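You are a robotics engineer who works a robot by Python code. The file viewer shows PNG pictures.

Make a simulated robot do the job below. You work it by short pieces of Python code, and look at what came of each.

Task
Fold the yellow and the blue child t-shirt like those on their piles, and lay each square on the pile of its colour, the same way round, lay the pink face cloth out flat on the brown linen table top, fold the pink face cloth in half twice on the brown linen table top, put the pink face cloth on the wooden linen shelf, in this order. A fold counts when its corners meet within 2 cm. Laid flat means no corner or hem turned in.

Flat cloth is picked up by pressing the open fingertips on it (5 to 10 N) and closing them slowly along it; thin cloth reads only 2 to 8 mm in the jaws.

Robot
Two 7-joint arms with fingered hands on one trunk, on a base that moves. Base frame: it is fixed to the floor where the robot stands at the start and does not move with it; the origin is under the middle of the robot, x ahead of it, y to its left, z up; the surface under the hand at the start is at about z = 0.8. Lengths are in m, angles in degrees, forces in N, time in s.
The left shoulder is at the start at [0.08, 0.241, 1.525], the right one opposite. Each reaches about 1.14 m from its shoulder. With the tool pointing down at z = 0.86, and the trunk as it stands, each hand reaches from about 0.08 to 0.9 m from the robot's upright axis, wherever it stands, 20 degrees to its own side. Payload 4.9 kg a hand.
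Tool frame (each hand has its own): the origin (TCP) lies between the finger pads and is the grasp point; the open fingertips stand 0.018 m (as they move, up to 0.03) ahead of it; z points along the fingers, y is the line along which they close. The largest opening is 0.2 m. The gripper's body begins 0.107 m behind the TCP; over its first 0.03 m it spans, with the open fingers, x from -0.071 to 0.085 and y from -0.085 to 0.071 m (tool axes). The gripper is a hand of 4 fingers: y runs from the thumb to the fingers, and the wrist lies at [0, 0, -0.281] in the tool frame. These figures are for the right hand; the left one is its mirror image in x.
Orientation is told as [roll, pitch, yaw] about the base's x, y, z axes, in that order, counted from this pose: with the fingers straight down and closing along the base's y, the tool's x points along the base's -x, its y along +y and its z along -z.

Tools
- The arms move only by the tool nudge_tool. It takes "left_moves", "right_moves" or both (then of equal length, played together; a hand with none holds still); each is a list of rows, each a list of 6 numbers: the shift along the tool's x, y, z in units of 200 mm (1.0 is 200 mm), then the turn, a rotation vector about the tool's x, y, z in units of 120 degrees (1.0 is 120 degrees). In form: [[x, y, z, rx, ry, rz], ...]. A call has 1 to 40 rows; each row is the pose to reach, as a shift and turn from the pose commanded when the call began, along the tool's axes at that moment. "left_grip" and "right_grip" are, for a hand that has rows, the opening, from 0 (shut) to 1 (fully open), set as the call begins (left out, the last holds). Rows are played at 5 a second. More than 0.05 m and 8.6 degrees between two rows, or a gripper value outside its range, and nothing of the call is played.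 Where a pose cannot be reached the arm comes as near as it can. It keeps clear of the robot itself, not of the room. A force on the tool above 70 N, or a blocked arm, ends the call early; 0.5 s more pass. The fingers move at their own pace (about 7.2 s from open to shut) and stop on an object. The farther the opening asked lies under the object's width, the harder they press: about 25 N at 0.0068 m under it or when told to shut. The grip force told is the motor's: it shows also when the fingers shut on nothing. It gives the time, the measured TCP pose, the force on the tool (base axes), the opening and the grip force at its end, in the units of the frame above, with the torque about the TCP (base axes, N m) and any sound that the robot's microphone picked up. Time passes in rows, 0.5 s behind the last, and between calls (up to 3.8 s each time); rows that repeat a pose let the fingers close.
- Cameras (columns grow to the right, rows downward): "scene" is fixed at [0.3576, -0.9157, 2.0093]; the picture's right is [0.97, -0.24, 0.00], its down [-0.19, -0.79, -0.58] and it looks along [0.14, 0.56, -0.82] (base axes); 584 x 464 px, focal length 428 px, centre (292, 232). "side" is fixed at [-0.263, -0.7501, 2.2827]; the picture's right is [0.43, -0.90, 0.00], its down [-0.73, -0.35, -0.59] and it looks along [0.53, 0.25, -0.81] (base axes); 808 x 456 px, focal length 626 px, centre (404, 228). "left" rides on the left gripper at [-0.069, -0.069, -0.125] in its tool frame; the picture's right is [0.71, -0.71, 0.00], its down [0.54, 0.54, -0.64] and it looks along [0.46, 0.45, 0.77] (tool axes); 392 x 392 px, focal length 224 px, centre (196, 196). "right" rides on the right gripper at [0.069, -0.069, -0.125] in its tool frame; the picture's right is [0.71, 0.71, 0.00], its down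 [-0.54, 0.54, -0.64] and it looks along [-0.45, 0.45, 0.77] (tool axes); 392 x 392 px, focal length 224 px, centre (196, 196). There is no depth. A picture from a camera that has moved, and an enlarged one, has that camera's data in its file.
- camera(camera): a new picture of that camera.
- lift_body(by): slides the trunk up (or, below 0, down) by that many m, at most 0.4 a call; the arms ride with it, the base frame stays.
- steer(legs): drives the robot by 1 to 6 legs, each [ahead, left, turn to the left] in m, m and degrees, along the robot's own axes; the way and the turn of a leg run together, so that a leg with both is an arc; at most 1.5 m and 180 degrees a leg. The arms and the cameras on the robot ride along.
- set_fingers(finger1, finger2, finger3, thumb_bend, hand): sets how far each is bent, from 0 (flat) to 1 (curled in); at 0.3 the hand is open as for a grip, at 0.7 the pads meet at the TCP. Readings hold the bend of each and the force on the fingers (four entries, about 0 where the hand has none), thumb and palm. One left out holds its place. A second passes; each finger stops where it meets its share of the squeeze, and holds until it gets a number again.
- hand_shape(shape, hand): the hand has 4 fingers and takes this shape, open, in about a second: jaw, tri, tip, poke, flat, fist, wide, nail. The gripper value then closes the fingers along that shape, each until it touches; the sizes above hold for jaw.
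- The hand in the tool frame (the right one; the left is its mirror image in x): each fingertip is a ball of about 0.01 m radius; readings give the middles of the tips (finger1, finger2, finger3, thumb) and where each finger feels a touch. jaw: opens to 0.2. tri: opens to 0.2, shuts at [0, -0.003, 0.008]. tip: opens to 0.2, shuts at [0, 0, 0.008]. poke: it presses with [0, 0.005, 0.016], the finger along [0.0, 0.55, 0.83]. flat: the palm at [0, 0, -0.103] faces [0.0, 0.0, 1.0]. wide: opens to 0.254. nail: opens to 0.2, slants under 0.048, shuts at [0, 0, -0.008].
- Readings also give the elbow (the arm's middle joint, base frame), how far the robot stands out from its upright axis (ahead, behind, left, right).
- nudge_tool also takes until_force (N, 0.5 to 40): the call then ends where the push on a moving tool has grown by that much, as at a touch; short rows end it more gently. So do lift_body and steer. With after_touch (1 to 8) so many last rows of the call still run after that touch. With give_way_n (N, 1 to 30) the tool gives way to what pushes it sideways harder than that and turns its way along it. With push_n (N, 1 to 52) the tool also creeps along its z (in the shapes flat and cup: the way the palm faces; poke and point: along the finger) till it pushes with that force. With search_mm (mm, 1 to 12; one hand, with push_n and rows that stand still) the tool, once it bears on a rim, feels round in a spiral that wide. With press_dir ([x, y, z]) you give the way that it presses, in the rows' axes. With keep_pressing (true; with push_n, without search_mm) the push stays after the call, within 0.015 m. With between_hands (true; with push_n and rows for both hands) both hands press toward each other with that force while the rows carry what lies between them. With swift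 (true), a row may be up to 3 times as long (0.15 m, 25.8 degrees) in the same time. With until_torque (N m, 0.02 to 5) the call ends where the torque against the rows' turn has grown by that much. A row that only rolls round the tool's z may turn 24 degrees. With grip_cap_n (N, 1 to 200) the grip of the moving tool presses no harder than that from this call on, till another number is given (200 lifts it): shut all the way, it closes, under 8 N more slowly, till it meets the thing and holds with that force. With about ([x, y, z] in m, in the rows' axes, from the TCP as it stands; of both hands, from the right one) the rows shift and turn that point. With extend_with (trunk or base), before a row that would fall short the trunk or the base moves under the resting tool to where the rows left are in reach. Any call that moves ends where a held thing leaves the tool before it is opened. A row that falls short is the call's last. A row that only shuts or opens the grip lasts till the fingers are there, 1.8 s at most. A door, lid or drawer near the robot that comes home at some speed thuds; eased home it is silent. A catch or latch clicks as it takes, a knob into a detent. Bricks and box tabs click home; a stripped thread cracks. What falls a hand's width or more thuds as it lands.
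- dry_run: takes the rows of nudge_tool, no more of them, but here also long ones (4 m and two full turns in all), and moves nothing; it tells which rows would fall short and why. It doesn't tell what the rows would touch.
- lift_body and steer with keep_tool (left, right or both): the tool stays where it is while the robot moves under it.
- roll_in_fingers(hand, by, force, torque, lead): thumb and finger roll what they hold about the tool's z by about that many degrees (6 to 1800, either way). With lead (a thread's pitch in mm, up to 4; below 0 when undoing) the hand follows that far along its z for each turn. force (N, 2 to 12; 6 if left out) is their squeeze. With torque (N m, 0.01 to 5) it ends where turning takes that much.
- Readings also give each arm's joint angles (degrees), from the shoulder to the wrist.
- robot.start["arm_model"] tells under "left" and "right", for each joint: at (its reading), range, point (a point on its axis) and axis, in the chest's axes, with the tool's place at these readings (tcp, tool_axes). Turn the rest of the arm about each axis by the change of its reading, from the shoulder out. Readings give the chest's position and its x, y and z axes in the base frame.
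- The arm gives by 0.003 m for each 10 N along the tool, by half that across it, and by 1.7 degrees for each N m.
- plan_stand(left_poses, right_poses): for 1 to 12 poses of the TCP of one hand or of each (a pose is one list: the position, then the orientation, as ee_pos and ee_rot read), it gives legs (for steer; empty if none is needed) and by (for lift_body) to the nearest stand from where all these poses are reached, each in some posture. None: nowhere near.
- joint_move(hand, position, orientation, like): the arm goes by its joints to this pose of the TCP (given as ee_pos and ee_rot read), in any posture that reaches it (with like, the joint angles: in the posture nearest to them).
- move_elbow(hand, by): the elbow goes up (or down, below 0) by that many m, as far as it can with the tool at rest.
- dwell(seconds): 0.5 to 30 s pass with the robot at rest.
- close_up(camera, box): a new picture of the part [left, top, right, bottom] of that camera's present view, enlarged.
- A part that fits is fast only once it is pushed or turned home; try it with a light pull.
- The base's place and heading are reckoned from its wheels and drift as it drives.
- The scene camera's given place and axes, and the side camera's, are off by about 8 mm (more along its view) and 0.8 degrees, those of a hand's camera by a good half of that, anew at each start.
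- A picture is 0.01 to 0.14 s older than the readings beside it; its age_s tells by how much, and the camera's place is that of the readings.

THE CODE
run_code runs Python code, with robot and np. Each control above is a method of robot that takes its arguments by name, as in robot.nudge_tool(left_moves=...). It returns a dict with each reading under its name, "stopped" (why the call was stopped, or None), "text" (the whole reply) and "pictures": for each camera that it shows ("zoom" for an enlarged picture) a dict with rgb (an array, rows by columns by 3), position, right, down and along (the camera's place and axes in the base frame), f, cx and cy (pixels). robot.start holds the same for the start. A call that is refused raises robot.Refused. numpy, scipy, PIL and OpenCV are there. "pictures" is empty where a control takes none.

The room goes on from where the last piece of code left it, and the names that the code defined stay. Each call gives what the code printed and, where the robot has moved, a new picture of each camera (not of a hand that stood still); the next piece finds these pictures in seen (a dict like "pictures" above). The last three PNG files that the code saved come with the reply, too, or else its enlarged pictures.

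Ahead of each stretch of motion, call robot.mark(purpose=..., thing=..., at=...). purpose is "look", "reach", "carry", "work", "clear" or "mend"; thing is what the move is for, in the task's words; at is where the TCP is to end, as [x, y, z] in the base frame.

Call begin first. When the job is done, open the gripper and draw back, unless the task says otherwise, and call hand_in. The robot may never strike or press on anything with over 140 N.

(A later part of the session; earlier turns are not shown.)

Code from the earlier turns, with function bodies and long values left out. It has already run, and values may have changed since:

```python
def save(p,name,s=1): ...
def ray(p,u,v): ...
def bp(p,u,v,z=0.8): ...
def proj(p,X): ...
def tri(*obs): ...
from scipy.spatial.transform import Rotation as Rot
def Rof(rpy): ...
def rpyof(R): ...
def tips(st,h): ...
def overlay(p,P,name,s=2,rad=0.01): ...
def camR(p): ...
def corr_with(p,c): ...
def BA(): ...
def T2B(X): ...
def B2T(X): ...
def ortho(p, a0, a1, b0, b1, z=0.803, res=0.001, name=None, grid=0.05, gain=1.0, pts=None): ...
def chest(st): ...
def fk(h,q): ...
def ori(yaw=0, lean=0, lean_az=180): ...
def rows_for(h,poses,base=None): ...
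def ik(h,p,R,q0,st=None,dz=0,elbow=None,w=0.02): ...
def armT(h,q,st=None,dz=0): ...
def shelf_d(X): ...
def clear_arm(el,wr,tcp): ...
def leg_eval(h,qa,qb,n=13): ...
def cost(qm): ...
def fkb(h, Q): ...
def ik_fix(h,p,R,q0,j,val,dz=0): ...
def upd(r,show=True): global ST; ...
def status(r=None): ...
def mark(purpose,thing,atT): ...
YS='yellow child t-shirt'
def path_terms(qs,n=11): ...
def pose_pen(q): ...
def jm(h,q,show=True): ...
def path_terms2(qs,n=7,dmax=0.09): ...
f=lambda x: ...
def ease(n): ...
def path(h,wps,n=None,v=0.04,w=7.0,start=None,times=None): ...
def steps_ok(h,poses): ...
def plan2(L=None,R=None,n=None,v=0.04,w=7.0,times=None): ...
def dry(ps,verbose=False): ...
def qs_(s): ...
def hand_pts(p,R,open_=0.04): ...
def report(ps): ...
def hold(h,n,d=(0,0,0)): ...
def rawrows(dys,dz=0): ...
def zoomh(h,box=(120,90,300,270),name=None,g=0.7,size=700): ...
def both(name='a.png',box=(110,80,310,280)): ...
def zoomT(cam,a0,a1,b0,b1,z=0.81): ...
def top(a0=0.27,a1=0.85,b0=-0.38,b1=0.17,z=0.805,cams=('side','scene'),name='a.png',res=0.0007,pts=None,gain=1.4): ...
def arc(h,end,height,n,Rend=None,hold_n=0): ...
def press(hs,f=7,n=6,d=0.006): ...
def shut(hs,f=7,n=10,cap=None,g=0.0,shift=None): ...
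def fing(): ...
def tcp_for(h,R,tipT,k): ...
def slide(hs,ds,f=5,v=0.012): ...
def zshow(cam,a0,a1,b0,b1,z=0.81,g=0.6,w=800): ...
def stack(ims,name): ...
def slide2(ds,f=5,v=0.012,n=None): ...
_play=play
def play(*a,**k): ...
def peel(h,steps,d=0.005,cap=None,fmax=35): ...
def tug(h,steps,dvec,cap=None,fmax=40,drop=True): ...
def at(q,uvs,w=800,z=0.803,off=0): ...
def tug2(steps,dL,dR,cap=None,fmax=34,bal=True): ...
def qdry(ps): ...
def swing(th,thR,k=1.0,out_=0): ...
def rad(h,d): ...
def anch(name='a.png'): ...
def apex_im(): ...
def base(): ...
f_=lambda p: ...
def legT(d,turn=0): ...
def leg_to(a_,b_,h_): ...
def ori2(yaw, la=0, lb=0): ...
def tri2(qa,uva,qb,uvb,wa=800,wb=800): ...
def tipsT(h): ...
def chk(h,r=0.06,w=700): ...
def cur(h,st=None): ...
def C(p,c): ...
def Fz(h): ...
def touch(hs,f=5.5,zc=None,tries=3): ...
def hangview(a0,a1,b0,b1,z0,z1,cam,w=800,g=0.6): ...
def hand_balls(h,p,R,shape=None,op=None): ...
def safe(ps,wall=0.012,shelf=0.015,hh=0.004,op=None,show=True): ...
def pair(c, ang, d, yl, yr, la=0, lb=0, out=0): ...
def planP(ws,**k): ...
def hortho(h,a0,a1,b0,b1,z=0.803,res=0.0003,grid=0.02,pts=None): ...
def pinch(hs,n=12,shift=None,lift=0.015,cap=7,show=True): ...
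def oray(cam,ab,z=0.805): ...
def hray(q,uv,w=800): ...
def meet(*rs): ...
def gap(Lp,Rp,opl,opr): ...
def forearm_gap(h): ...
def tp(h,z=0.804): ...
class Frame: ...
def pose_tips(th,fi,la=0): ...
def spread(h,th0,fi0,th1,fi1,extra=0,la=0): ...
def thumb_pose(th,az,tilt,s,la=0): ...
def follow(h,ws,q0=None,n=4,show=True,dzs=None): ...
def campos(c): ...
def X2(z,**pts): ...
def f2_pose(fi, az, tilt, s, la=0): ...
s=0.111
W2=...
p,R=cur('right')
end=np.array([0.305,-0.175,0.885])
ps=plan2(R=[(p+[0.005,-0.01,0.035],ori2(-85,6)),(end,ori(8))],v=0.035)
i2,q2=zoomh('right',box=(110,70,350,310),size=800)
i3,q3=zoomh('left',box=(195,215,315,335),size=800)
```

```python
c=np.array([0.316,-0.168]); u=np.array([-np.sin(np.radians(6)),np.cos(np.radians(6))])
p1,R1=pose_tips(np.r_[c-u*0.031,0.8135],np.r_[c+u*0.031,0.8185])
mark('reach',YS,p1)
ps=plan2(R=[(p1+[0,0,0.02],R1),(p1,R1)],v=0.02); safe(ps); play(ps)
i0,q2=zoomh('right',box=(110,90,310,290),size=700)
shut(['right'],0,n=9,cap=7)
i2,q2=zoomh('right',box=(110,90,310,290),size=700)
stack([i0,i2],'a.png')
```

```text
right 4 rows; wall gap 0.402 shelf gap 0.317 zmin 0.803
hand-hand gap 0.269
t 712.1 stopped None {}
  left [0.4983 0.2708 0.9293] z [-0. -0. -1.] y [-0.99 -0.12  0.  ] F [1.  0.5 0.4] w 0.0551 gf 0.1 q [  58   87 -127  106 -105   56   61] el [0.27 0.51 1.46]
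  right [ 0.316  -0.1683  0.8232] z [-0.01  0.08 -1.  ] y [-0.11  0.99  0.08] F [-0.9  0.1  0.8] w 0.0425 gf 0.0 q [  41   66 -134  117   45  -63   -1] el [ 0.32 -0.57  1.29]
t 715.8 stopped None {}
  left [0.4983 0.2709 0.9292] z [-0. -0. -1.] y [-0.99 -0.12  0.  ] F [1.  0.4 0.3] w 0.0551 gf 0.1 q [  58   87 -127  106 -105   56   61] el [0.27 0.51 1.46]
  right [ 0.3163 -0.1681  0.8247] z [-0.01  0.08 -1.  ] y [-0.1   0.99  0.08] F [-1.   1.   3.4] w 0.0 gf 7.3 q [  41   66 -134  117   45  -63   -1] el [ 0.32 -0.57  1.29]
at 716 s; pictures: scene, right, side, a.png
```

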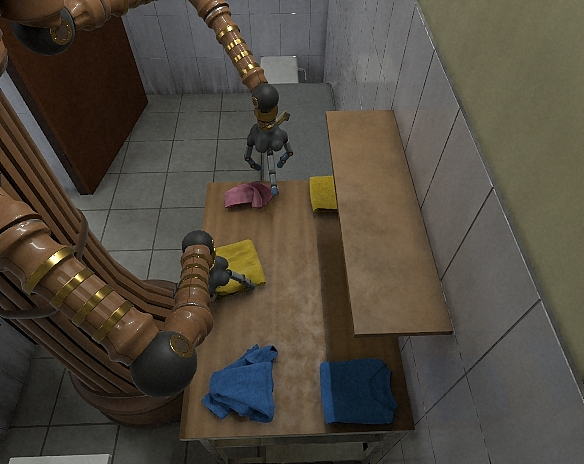

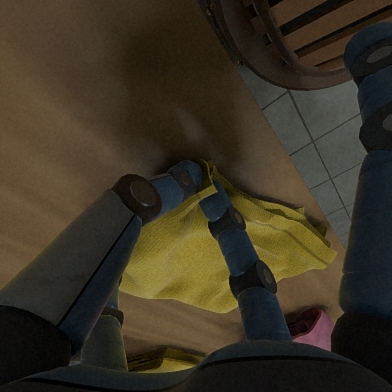

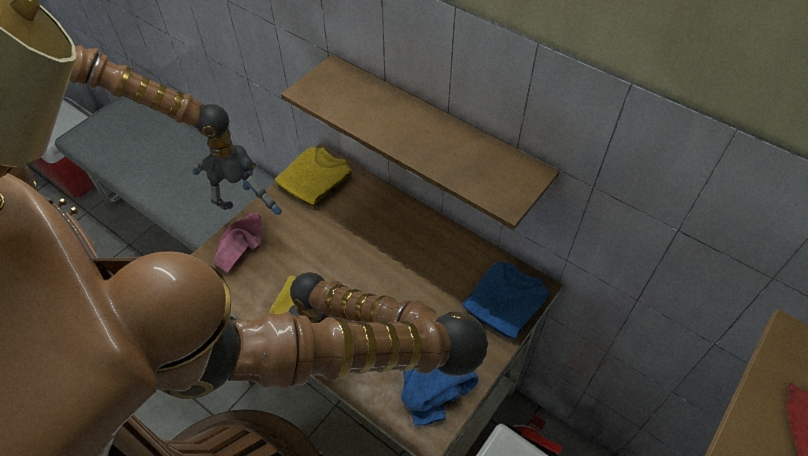

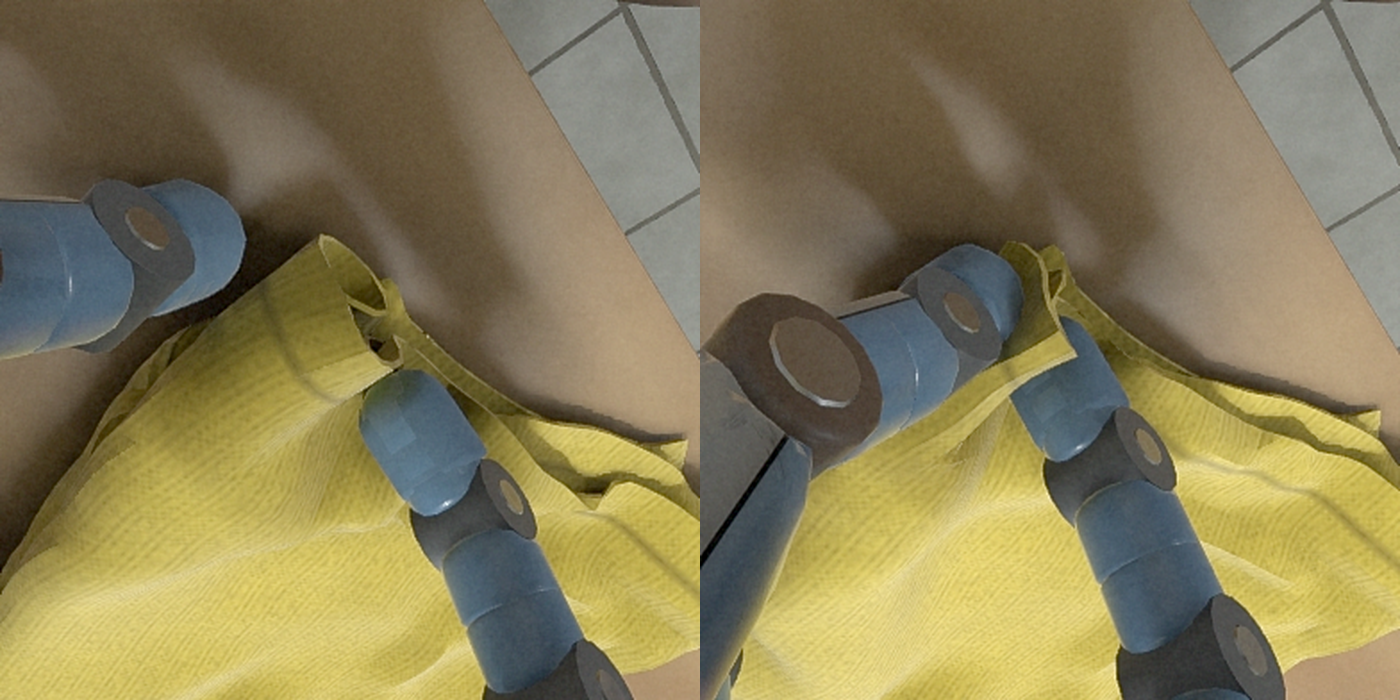

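```python
p,R=cur('right')
mark('work',YS,p+[0.032,0.002,0.008])
ps=plan2(R=[(p+[0.002,0.001,0.018],R),(p+[0.022,0.002,0.032],ori(12))],v=0.012); safe(ps); play(ps)
i2,q2=zoomh('right',box=(110,90,350,330),size=800)
stack([i2,hortho('right',0.24,0.54,-0.22,0.08,z=0.805,res=0.000375,pts=tp('right'))],'a.png')
i3,q3=zoomh('left',box=(195,215,335,355),size=800)
im,q=hangview(0.26,0.52,-0.2,0.04,0.8,0.86,'scene',w=800)
stack([i3,im],'b.png')
```

```text
right 5 rows; wall gap 0.382 shelf gap 0.295 zmin 0.813
hand-hand gap 0.249
t 717.2 stopped None {}
  left [0.4985 0.271  0.929 ] z [-0. -0. -1.] y [-0.99 -0.12  0.  ] F [1.  0.6 0.3] w 0.0551 gf 0.1 q [  58   87 -127  106 -105   56   61] el [0.27 0.51 1.46]
  right [ 0.3379 -0.1652  0.8555] z [ 0.  0. -1.] y [-0.21  0.98  0.  ] F [-2.7  0.2  0.6] w 0.0 gf 7.5 q [  36   69 -131  118   49  -68   -4] el [ 0.35 -0.54  1.32]
at 717 s; pictures: scene, right, side, a.png, b.png
```

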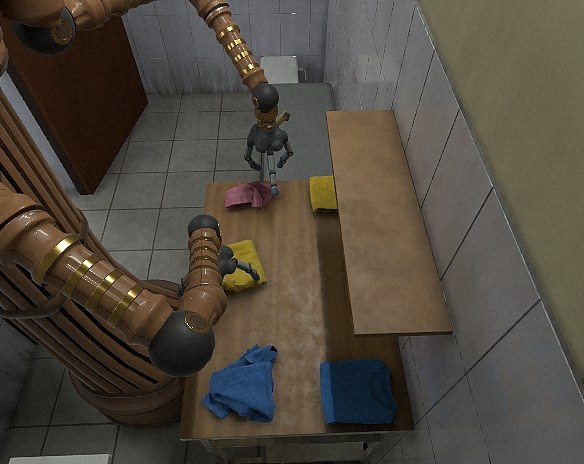

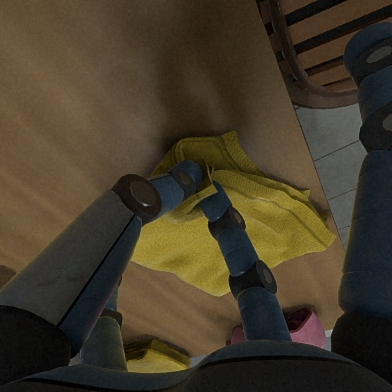

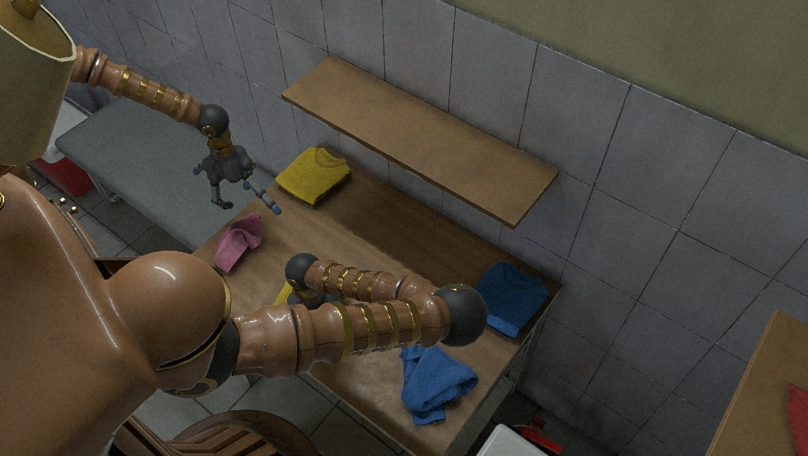

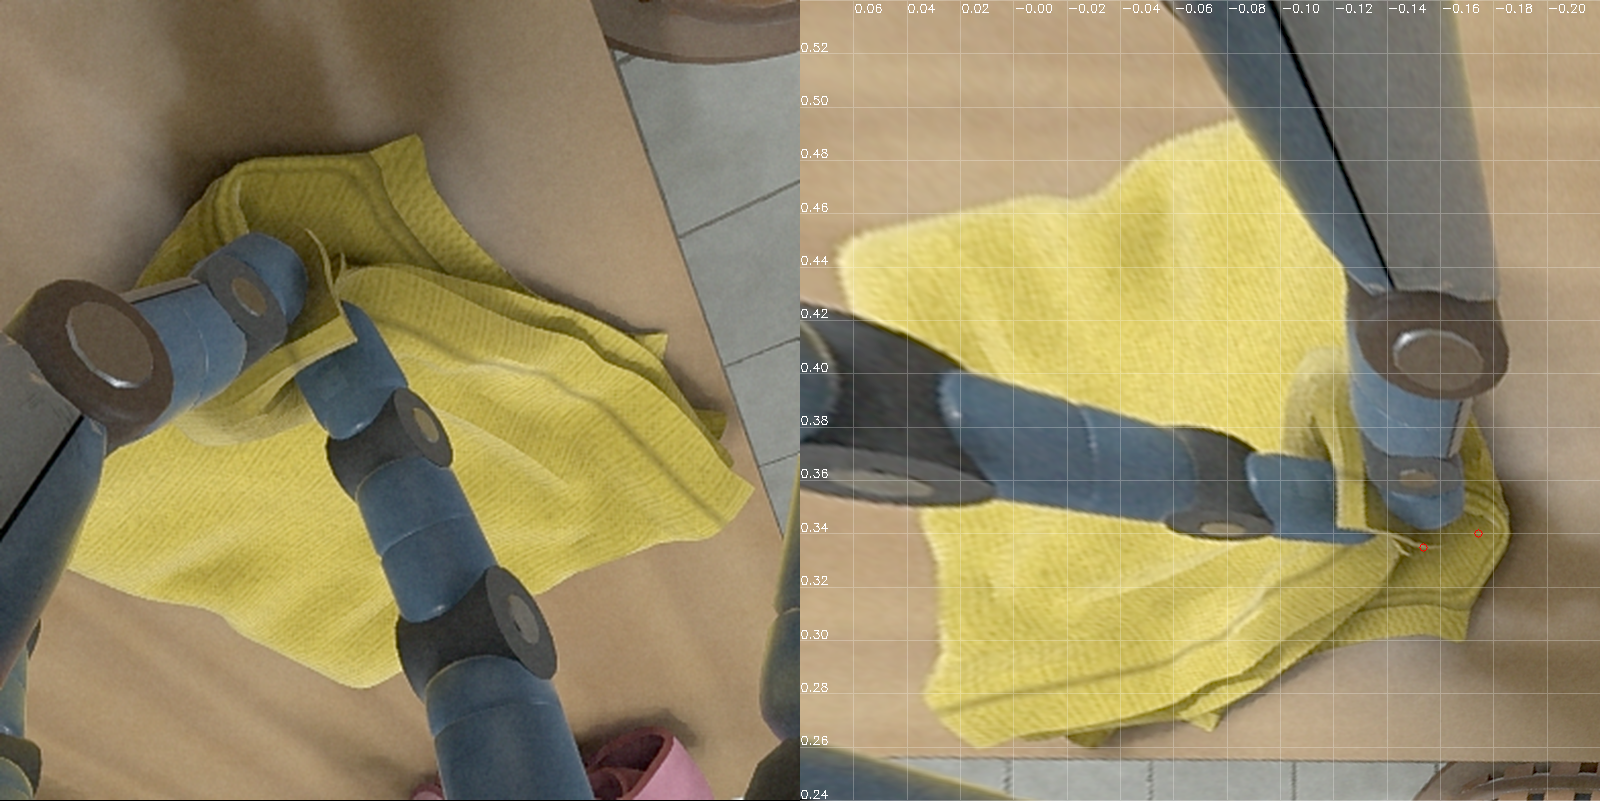

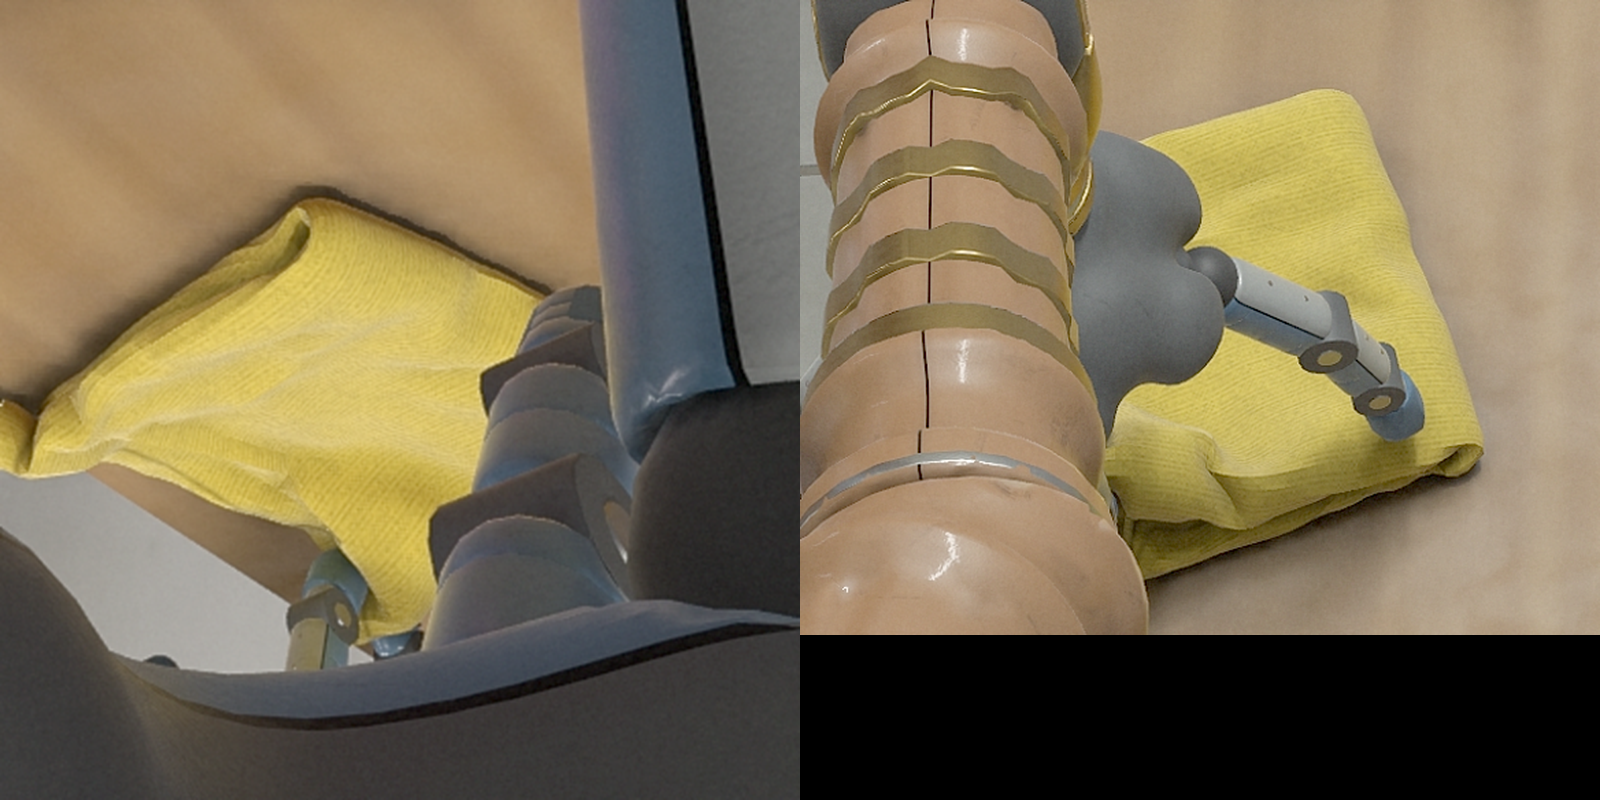

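```python
p,R=cur('right')
e=np.array([0.344,-0.180,0.832]); Rn=ori(16)
ps=plan2(R=[(np.array([0.345,-0.180,0.848]),Rn),(e,Rn)],v=0.012); safe(ps); play(ps)
mark('clear',YS,np.array([0.36,-0.20,0.90]))
ps={'right':[(e,Rn),(e,Rn),(e+[0,0,0.002],Rn),(e+[0,0,0.007],Rn),(e+[0,0,0.018],Rn),(e+[0.0,-0.002,0.035],Rn),(e+[0.0,-0.008,0.055],Rn),(e+[0.0,-0.015,0.07],Rn)]}
r=_play(ps,rg_=0.045/0.2)
i2,q2=zoomh('right',box=(110,70,350,310),size=800)
stack([i2,hortho('right',0.24,0.54,-0.22,0.08,z=0.81,res=0.000375)],'a.png')
i3,q3=zoomh('left',box=(195,215,335,355),size=800)
im,q=hangview(0.26,0.52,-0.2,0.04,0.8,0.86,'scene',w=800)
stack([i3,im],'b.png')
```

```text
right 4 rows; wall gap 0.378 shelf gap 0.290 zmin 0.814
hand-hand gap 0.253
t 718.5 stopped None {}
  left [0.4984 0.2708 0.9292] z [-0. -0. -1.] y [-0.99 -0.12  0.  ] F [0.5 1.4 0.2] w 0.0551 gf 0.1 q [  58   87 -127  106 -105   55   61] el [0.27 0.51 1.46]
  right [ 0.3443 -0.1807  0.8321] z [ 0. -0. -1.] y [-0.28  0.96 -0.  ] F [-1.3 -1.3  0.8] w 0.0 gf 7.3 q [  36   70 -134  115   49  -64   -9] el [ 0.35 -0.55  1.32]
t 720.6 stopped None {}
  left [0.4985 0.2708 0.9291] z [-0. -0. -1.] y [-0.99 -0.12  0.  ] F [0.5 1.6 0.2] w 0.0551 gf 0.0 q [  58   87 -127  106 -105   55   61] el [0.27 0.51 1.46]
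  right [ 0.3437 -0.1952  0.9021] z [ 0. -0. -1.] y [-0.28  0.96 -0.  ] F [-0.5  0.5 -1.1] w 0.047 gf 0.1 q [  39   76 -130  124   53  -68   -8] el [ 0.36 -0.57  1.37]
at 721 s; pictures: scene, right, side, a.png, b.png
```

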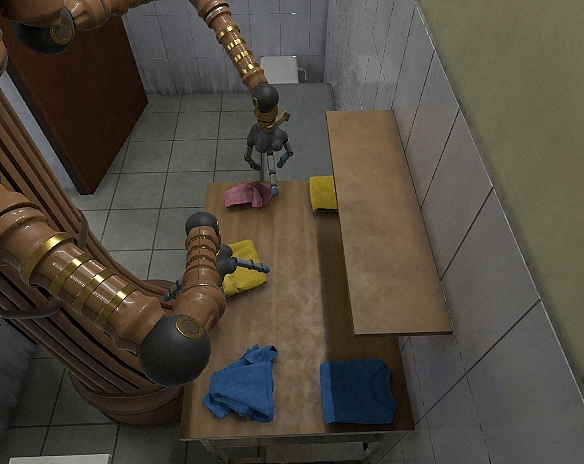

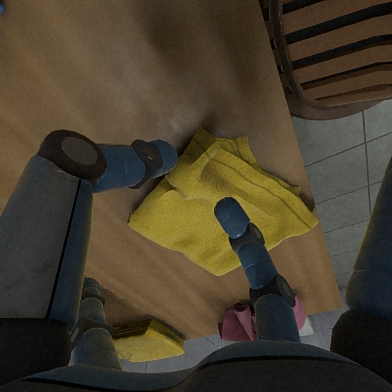

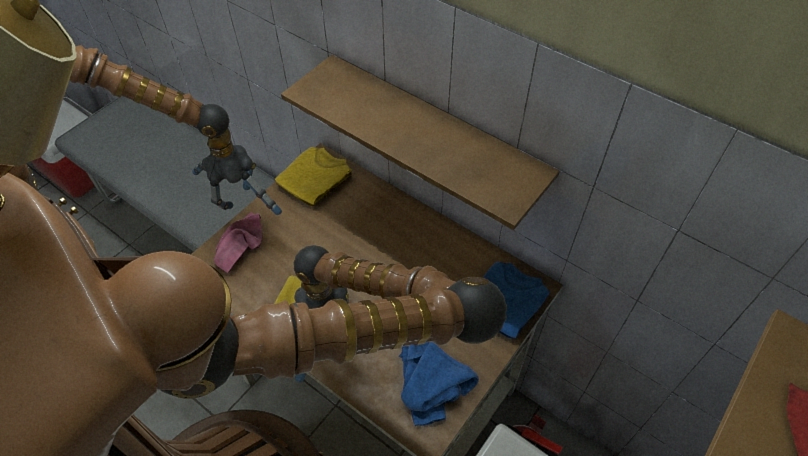

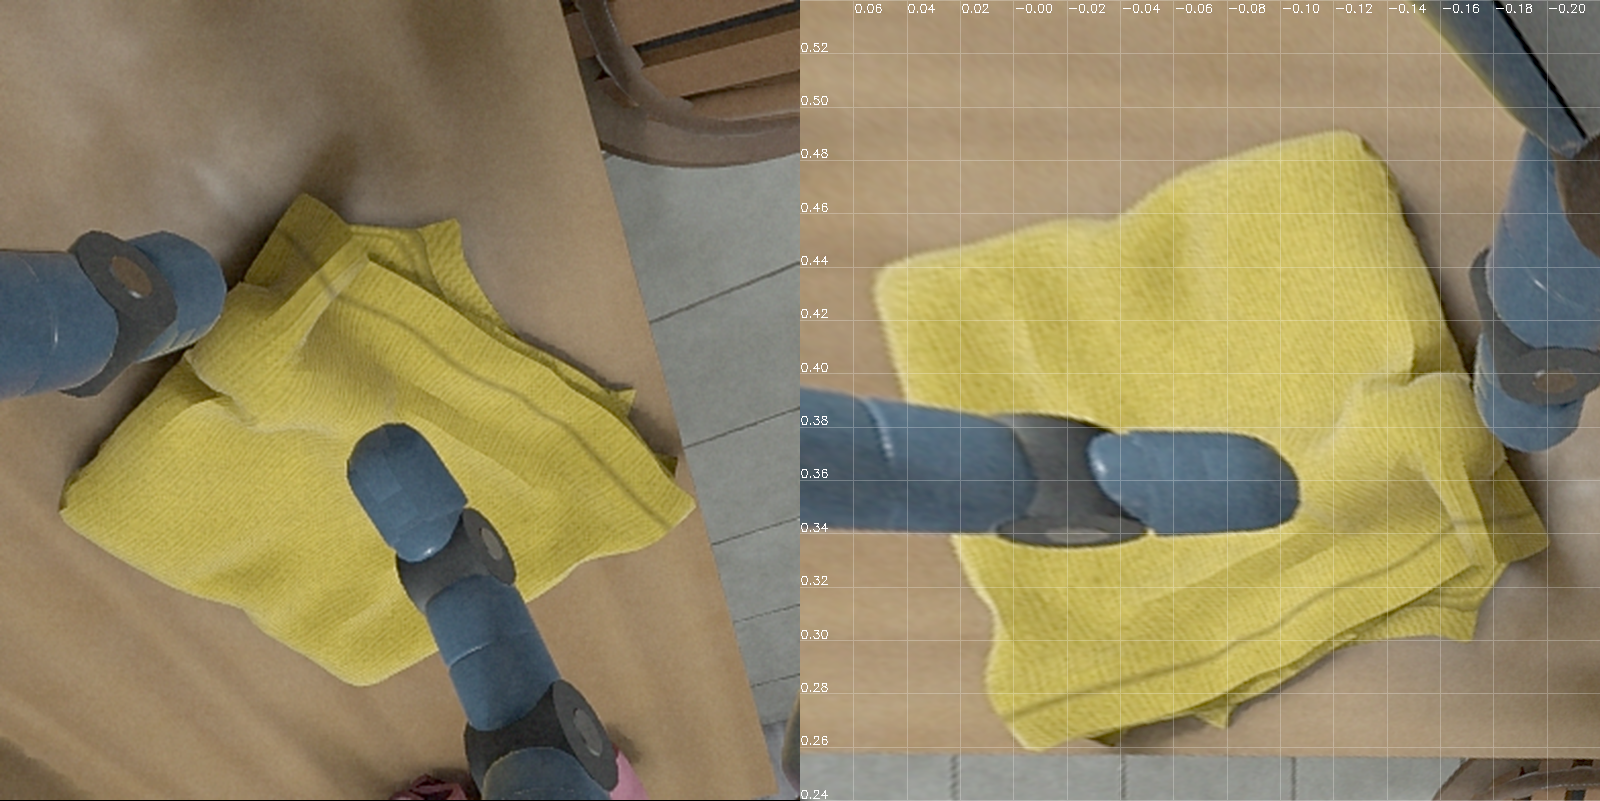

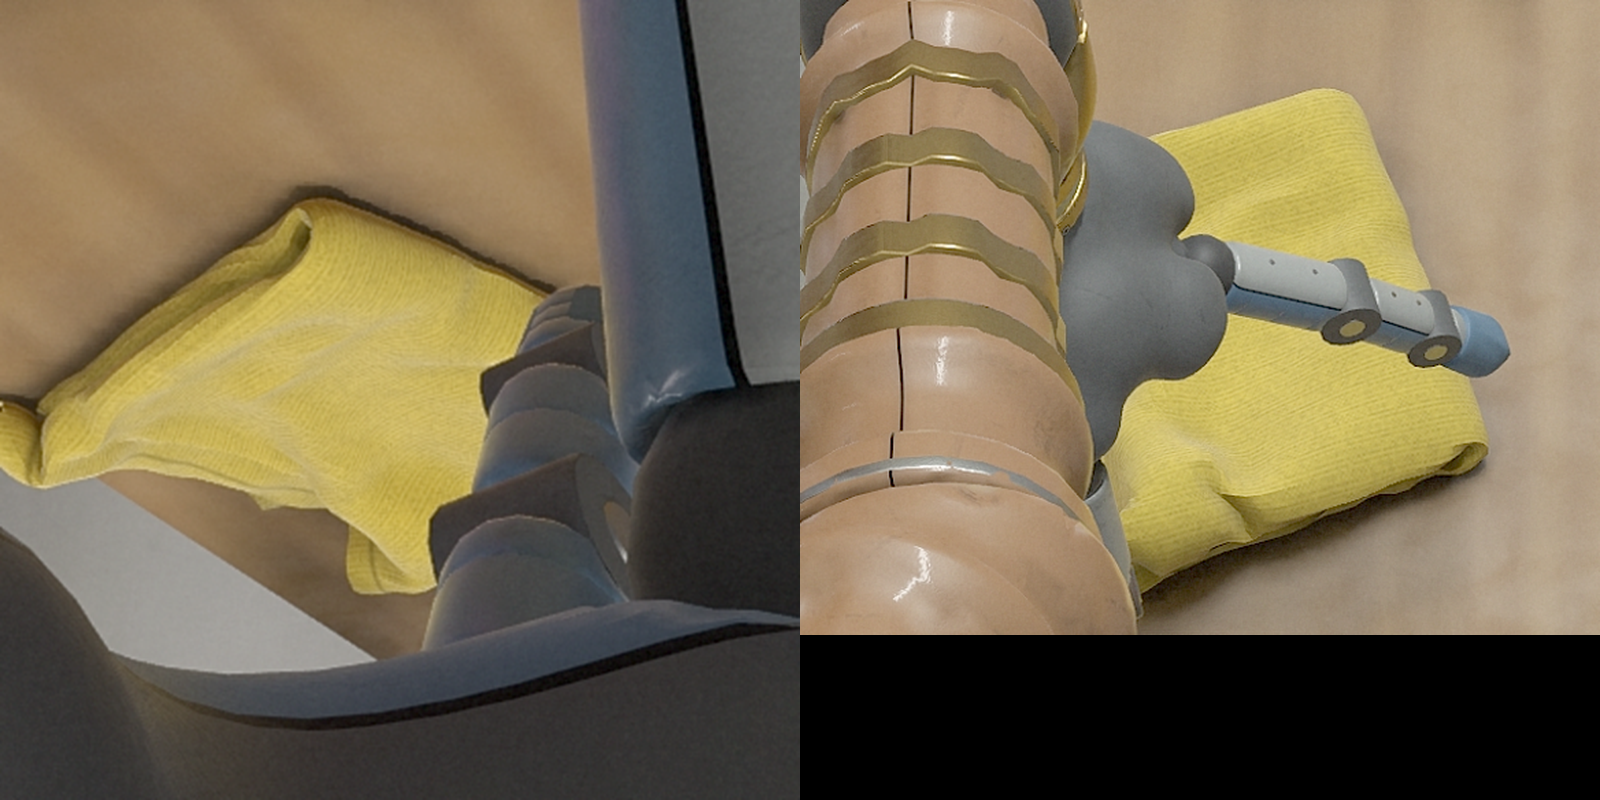

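```python
FP=Frame((0.284,-0.120),18.4)
c=FP.T(0.005,0.064,0.8275); Rn=ori(18.4)
mark('work',YS,np.array([0.291,-0.105,0.827]))
ps=plan2(R=[(np.array([0.343,-0.15,0.895]),Rn),(c+[0,0,0.04],Rn),(c,Rn)],n=12); safe(ps,op=0.095); play(ps,rg_=0.095/0.2)
print(tipsT('right').round(4))
i2,q2=zoomh('right',box=(60,60,360,360),size=800)
stack([i2,hortho('right',0.24,0.54,-0.22,0.08,z=0.81,res=0.000375,pts=tp('right',0.81))],'a.png')
```

```text
right 12 rows; wall gap 0.379 shelf gap 0.285 zmin 0.809
hand-hand gap 0.164
t 723.4 stopped None {}
  left [0.4984 0.2709 0.9293] z [-0. -0. -1.] y [-0.99 -0.12  0.  ] F [0.2 1.7 0.4] w 0.0551 gf 0.0 q [  58   87 -127  106 -105   56   61] el [0.27 0.51 1.46]
  right [ 0.3433 -0.0953  0.8283] z [-0.  0. -1.] y [-0.32  0.95  0.  ] F [-1.1 -0.2  3.4] w 0.0961 gf 0.0 q [  25   66 -128  110   52  -67   -7] el [ 0.38 -0.47  1.3 ]
[[ 0.2056 -0.1413  0.8415]
 [ 0.3251 -0.0414  0.8193]
 [ 0.4814 -0.0487  0.841 ]
 [ 0.3614 -0.1493  0.8208]]
at 723 s; pictures: scene, right, side, a.png
```

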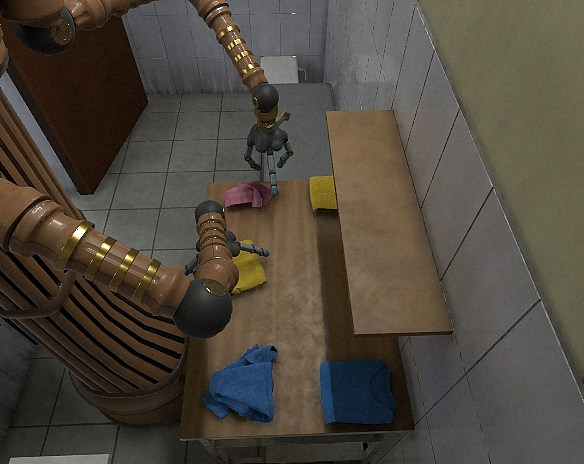

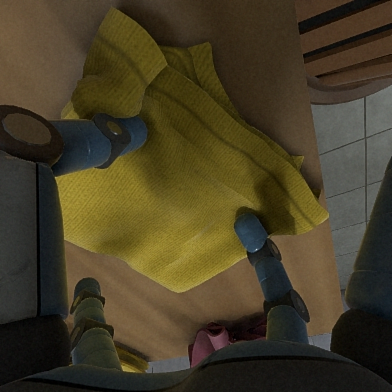

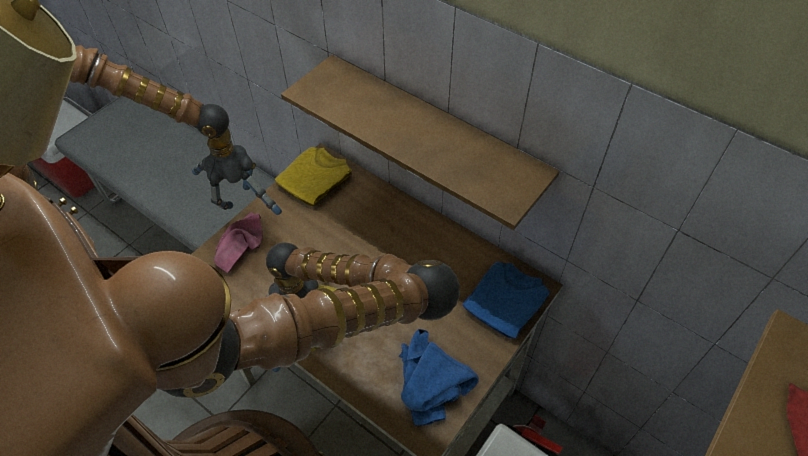

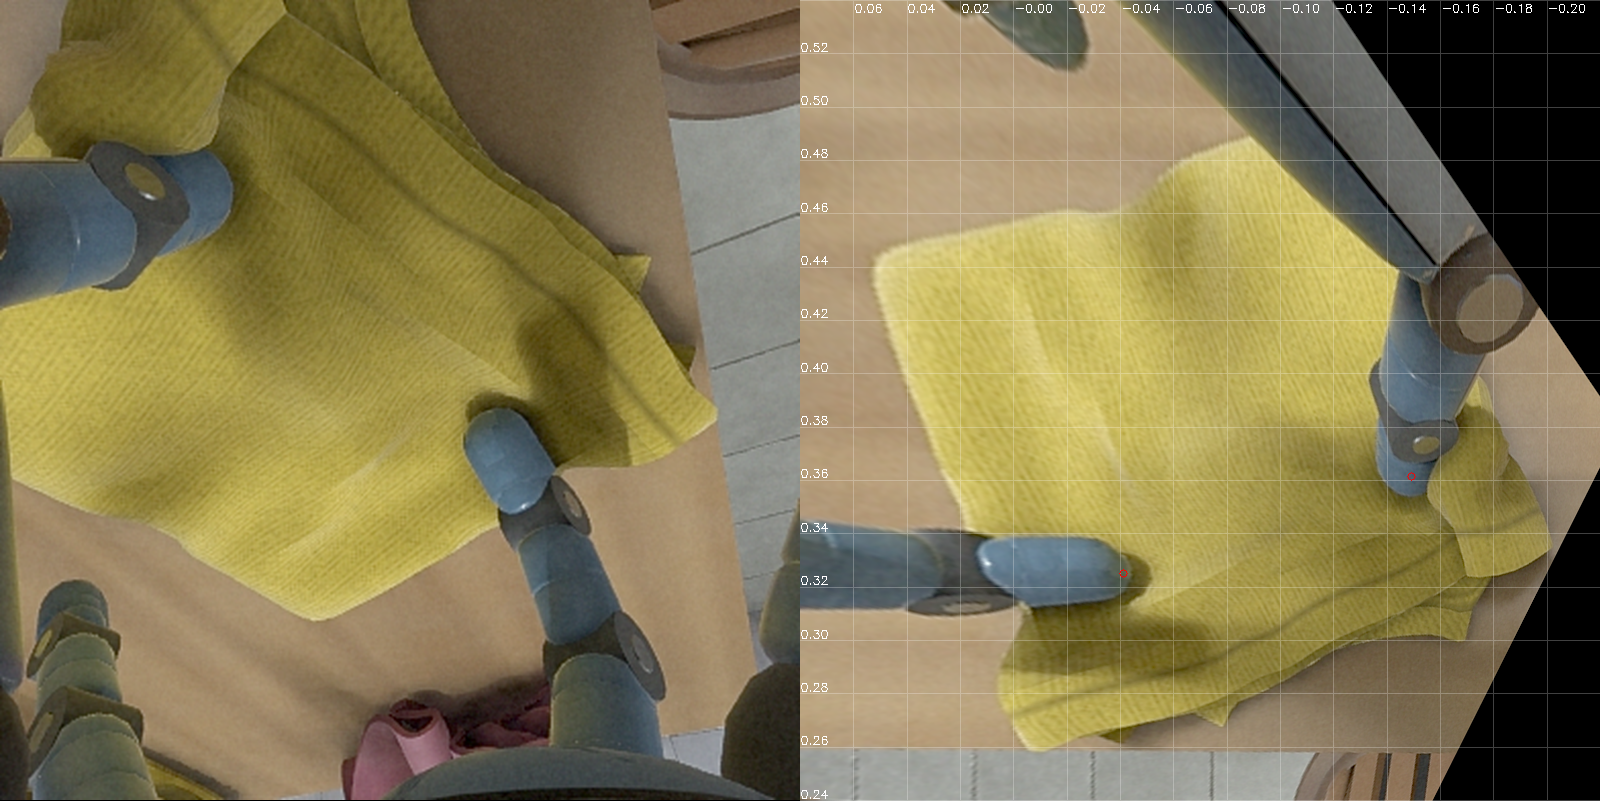

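```python
p,R=cur('right')
ps=plan2(R=[(np.array([0.291,-0.105,0.8272]),ori(0))],v=0.008,w=3); safe(ps); play(ps)
i2,q2=zoomh('right',box=(40,0,392,352),size=800)
stack([i2,hortho('right',0.19,0.49,-0.25,0.05,z=0.805,res=0.000375,pts=tp('right',0.81))],'a.png')
i3,q3=zoomh('left',box=(170,215,330,375),size=800)
im,q=hangview(0.2,0.46,-0.22,0.02,0.78,0.86,'scene',w=800)
stack([i3,im],'b.png')
```

```text
right 8 rows; wall gap 0.384 shelf gap 0.299 zmin 0.809
hand-hand gap 0.179
t 725.4 stopped None {}
  left [0.4983 0.2709 0.9291] z [-0. -0. -1.] y [-0.99 -0.12  0.  ] F [0.3 1.7 0.4] w 0.0551 gf 0.1 q [  58   87 -127  106 -105   56   61] el [0.27 0.51 1.46]
  right [ 0.2911 -0.1047  0.8272] z [ 0.  0. -1.] y [0. 1. 0.] F [0.5 0.1 2. ] w 0.0943 gf 0.0 q [  31   60 -130  115   44  -73   13] el [ 0.34 -0.5   1.26]
at 725 s; pictures: scene, right, side, a.png, b.png
```

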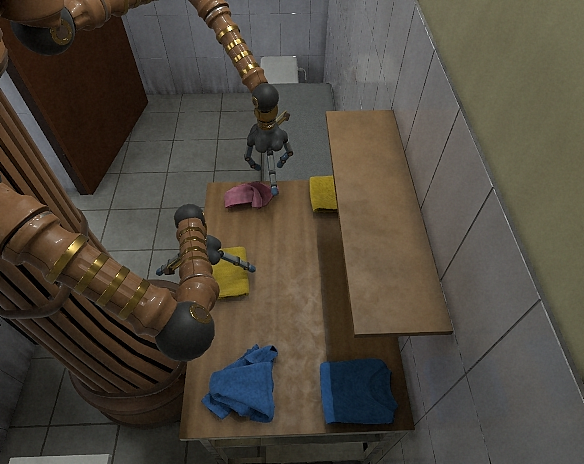

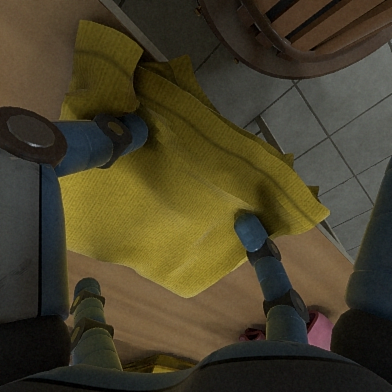

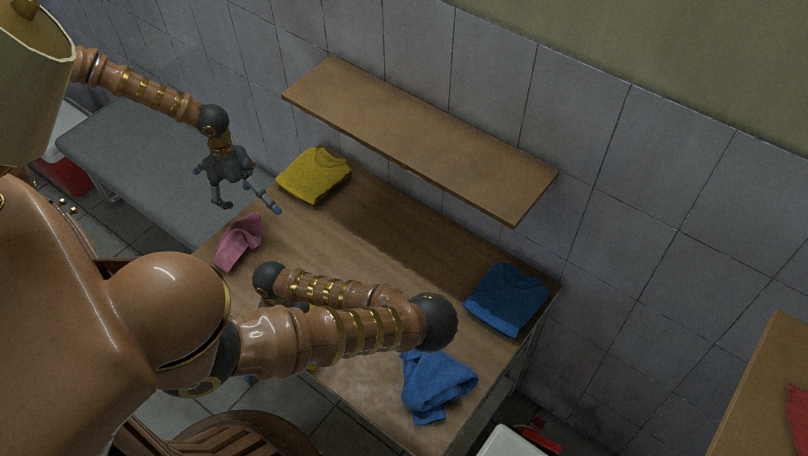

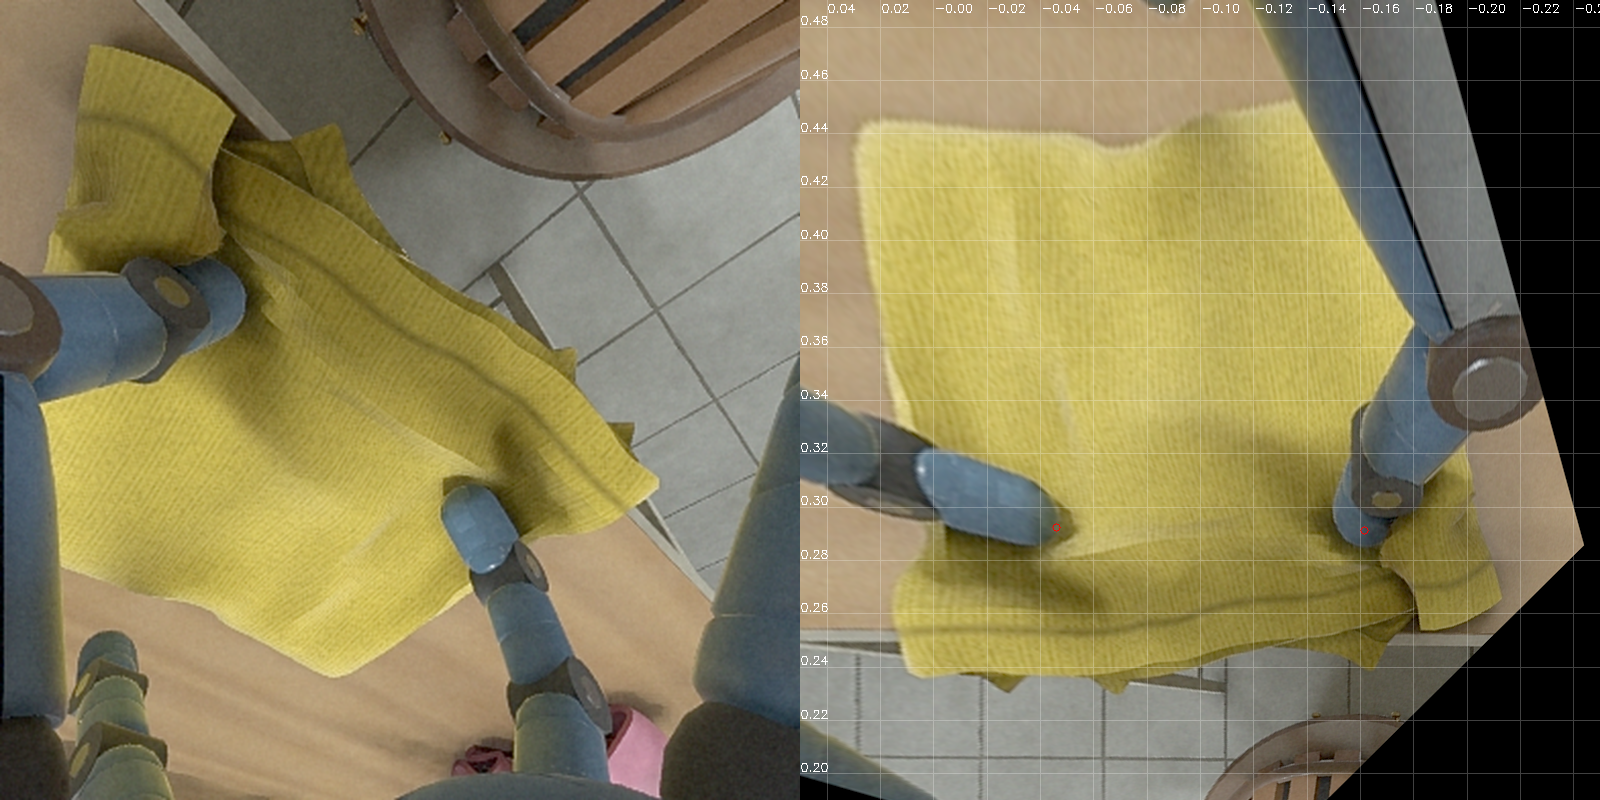

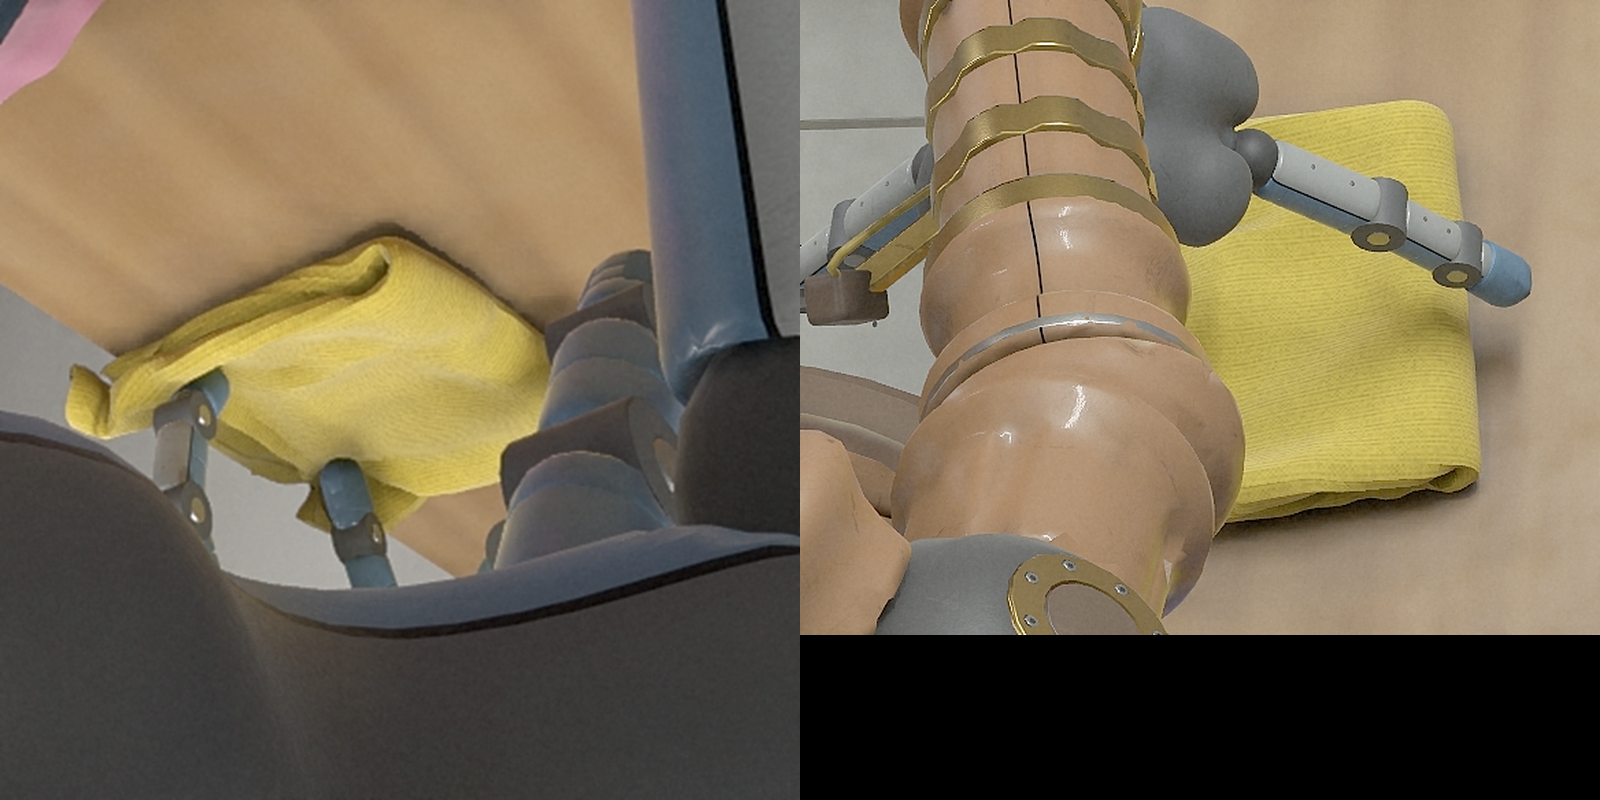

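```python
p,R=cur('right')
ps=plan2(R=[(np.array([0.279,-0.105,0.8272]),ori(-3.5))],n=3); play(ps)
i2,q2=zoomh('right',box=(40,0,392,352),size=800)
stack([i2,hortho('right',0.19,0.49,-0.25,0.05,z=0.80,res=0.000375,pts=tp('right',0.81))],'a.png')
i3,q3=zoomh('left',box=(170,215,290,335),size=800)
stack([i3],'b.png')
# grasp design
def jaw_ori(h,lean,splay,roll=0):
    # wrist leans `lean` toward the robot and `splay` outward; camera on the outer side; tips as a level square
    sg=1 if h=='left' else -1
    z=np.array([np.sin(np.radians(lean))*np.cos(np.radians(splay)),-sg*np.sin(np.radians(splay)),-np.cos(np.radians(lean))*np.cos(np.radians(splay))])
    o=np.array([0,sg,0.]); o-=z*(o@z); o/=np.linalg.norm(o)
    o=Rot.from_rotvec(z*np.radians(roll*sg)).apply(o); w=np.cross(z,o)
    # camera direction in the tool frame: (sx,-1)/sqrt2
    sx=-1 if h=='left' else 1; ct=np.array([sx,-1,0])/np.sqrt(2); zt=np.array([0,0,1.]); wt=np.cross(zt,ct)
    return np.c_[o,w,z]@np.c_[ct,wt,zt].T
for h in('left','right'): print(h,jaw_ori(h,45,10).round(2))
```

```text
t 727.1 stopped None {}
  left [0.4984 0.2709 0.9292] z [-0. -0. -1.] y [-0.99 -0.12  0.  ] F [0.3 1.7 0.4] w 0.0551 gf 0.0 q [  58   87 -127  106 -105   56   61] el [0.27 0.51 1.46]
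  right [ 0.2786 -0.1047  0.8263] z [ 0.  0. -1.] y [0.06 1.   0.  ] F [-0.2 -0.8  1.8] w 0.0814 gf 0.7 q [  32   59 -130  116   42  -74   16] el [ 0.33 -0.5   1.25]
left [[ 0.41 -0.59  0.7 ]
 [-0.7  -0.7  -0.17]
 [ 0.59 -0.41 -0.7 ]]
right [[-0.41 -0.59  0.7 ]
 [-0.7   0.7   0.17]
 [-0.59 -0.41 -0.7 ]]
at 727 s; pictures: scene, right, side, a.png, b.png
```

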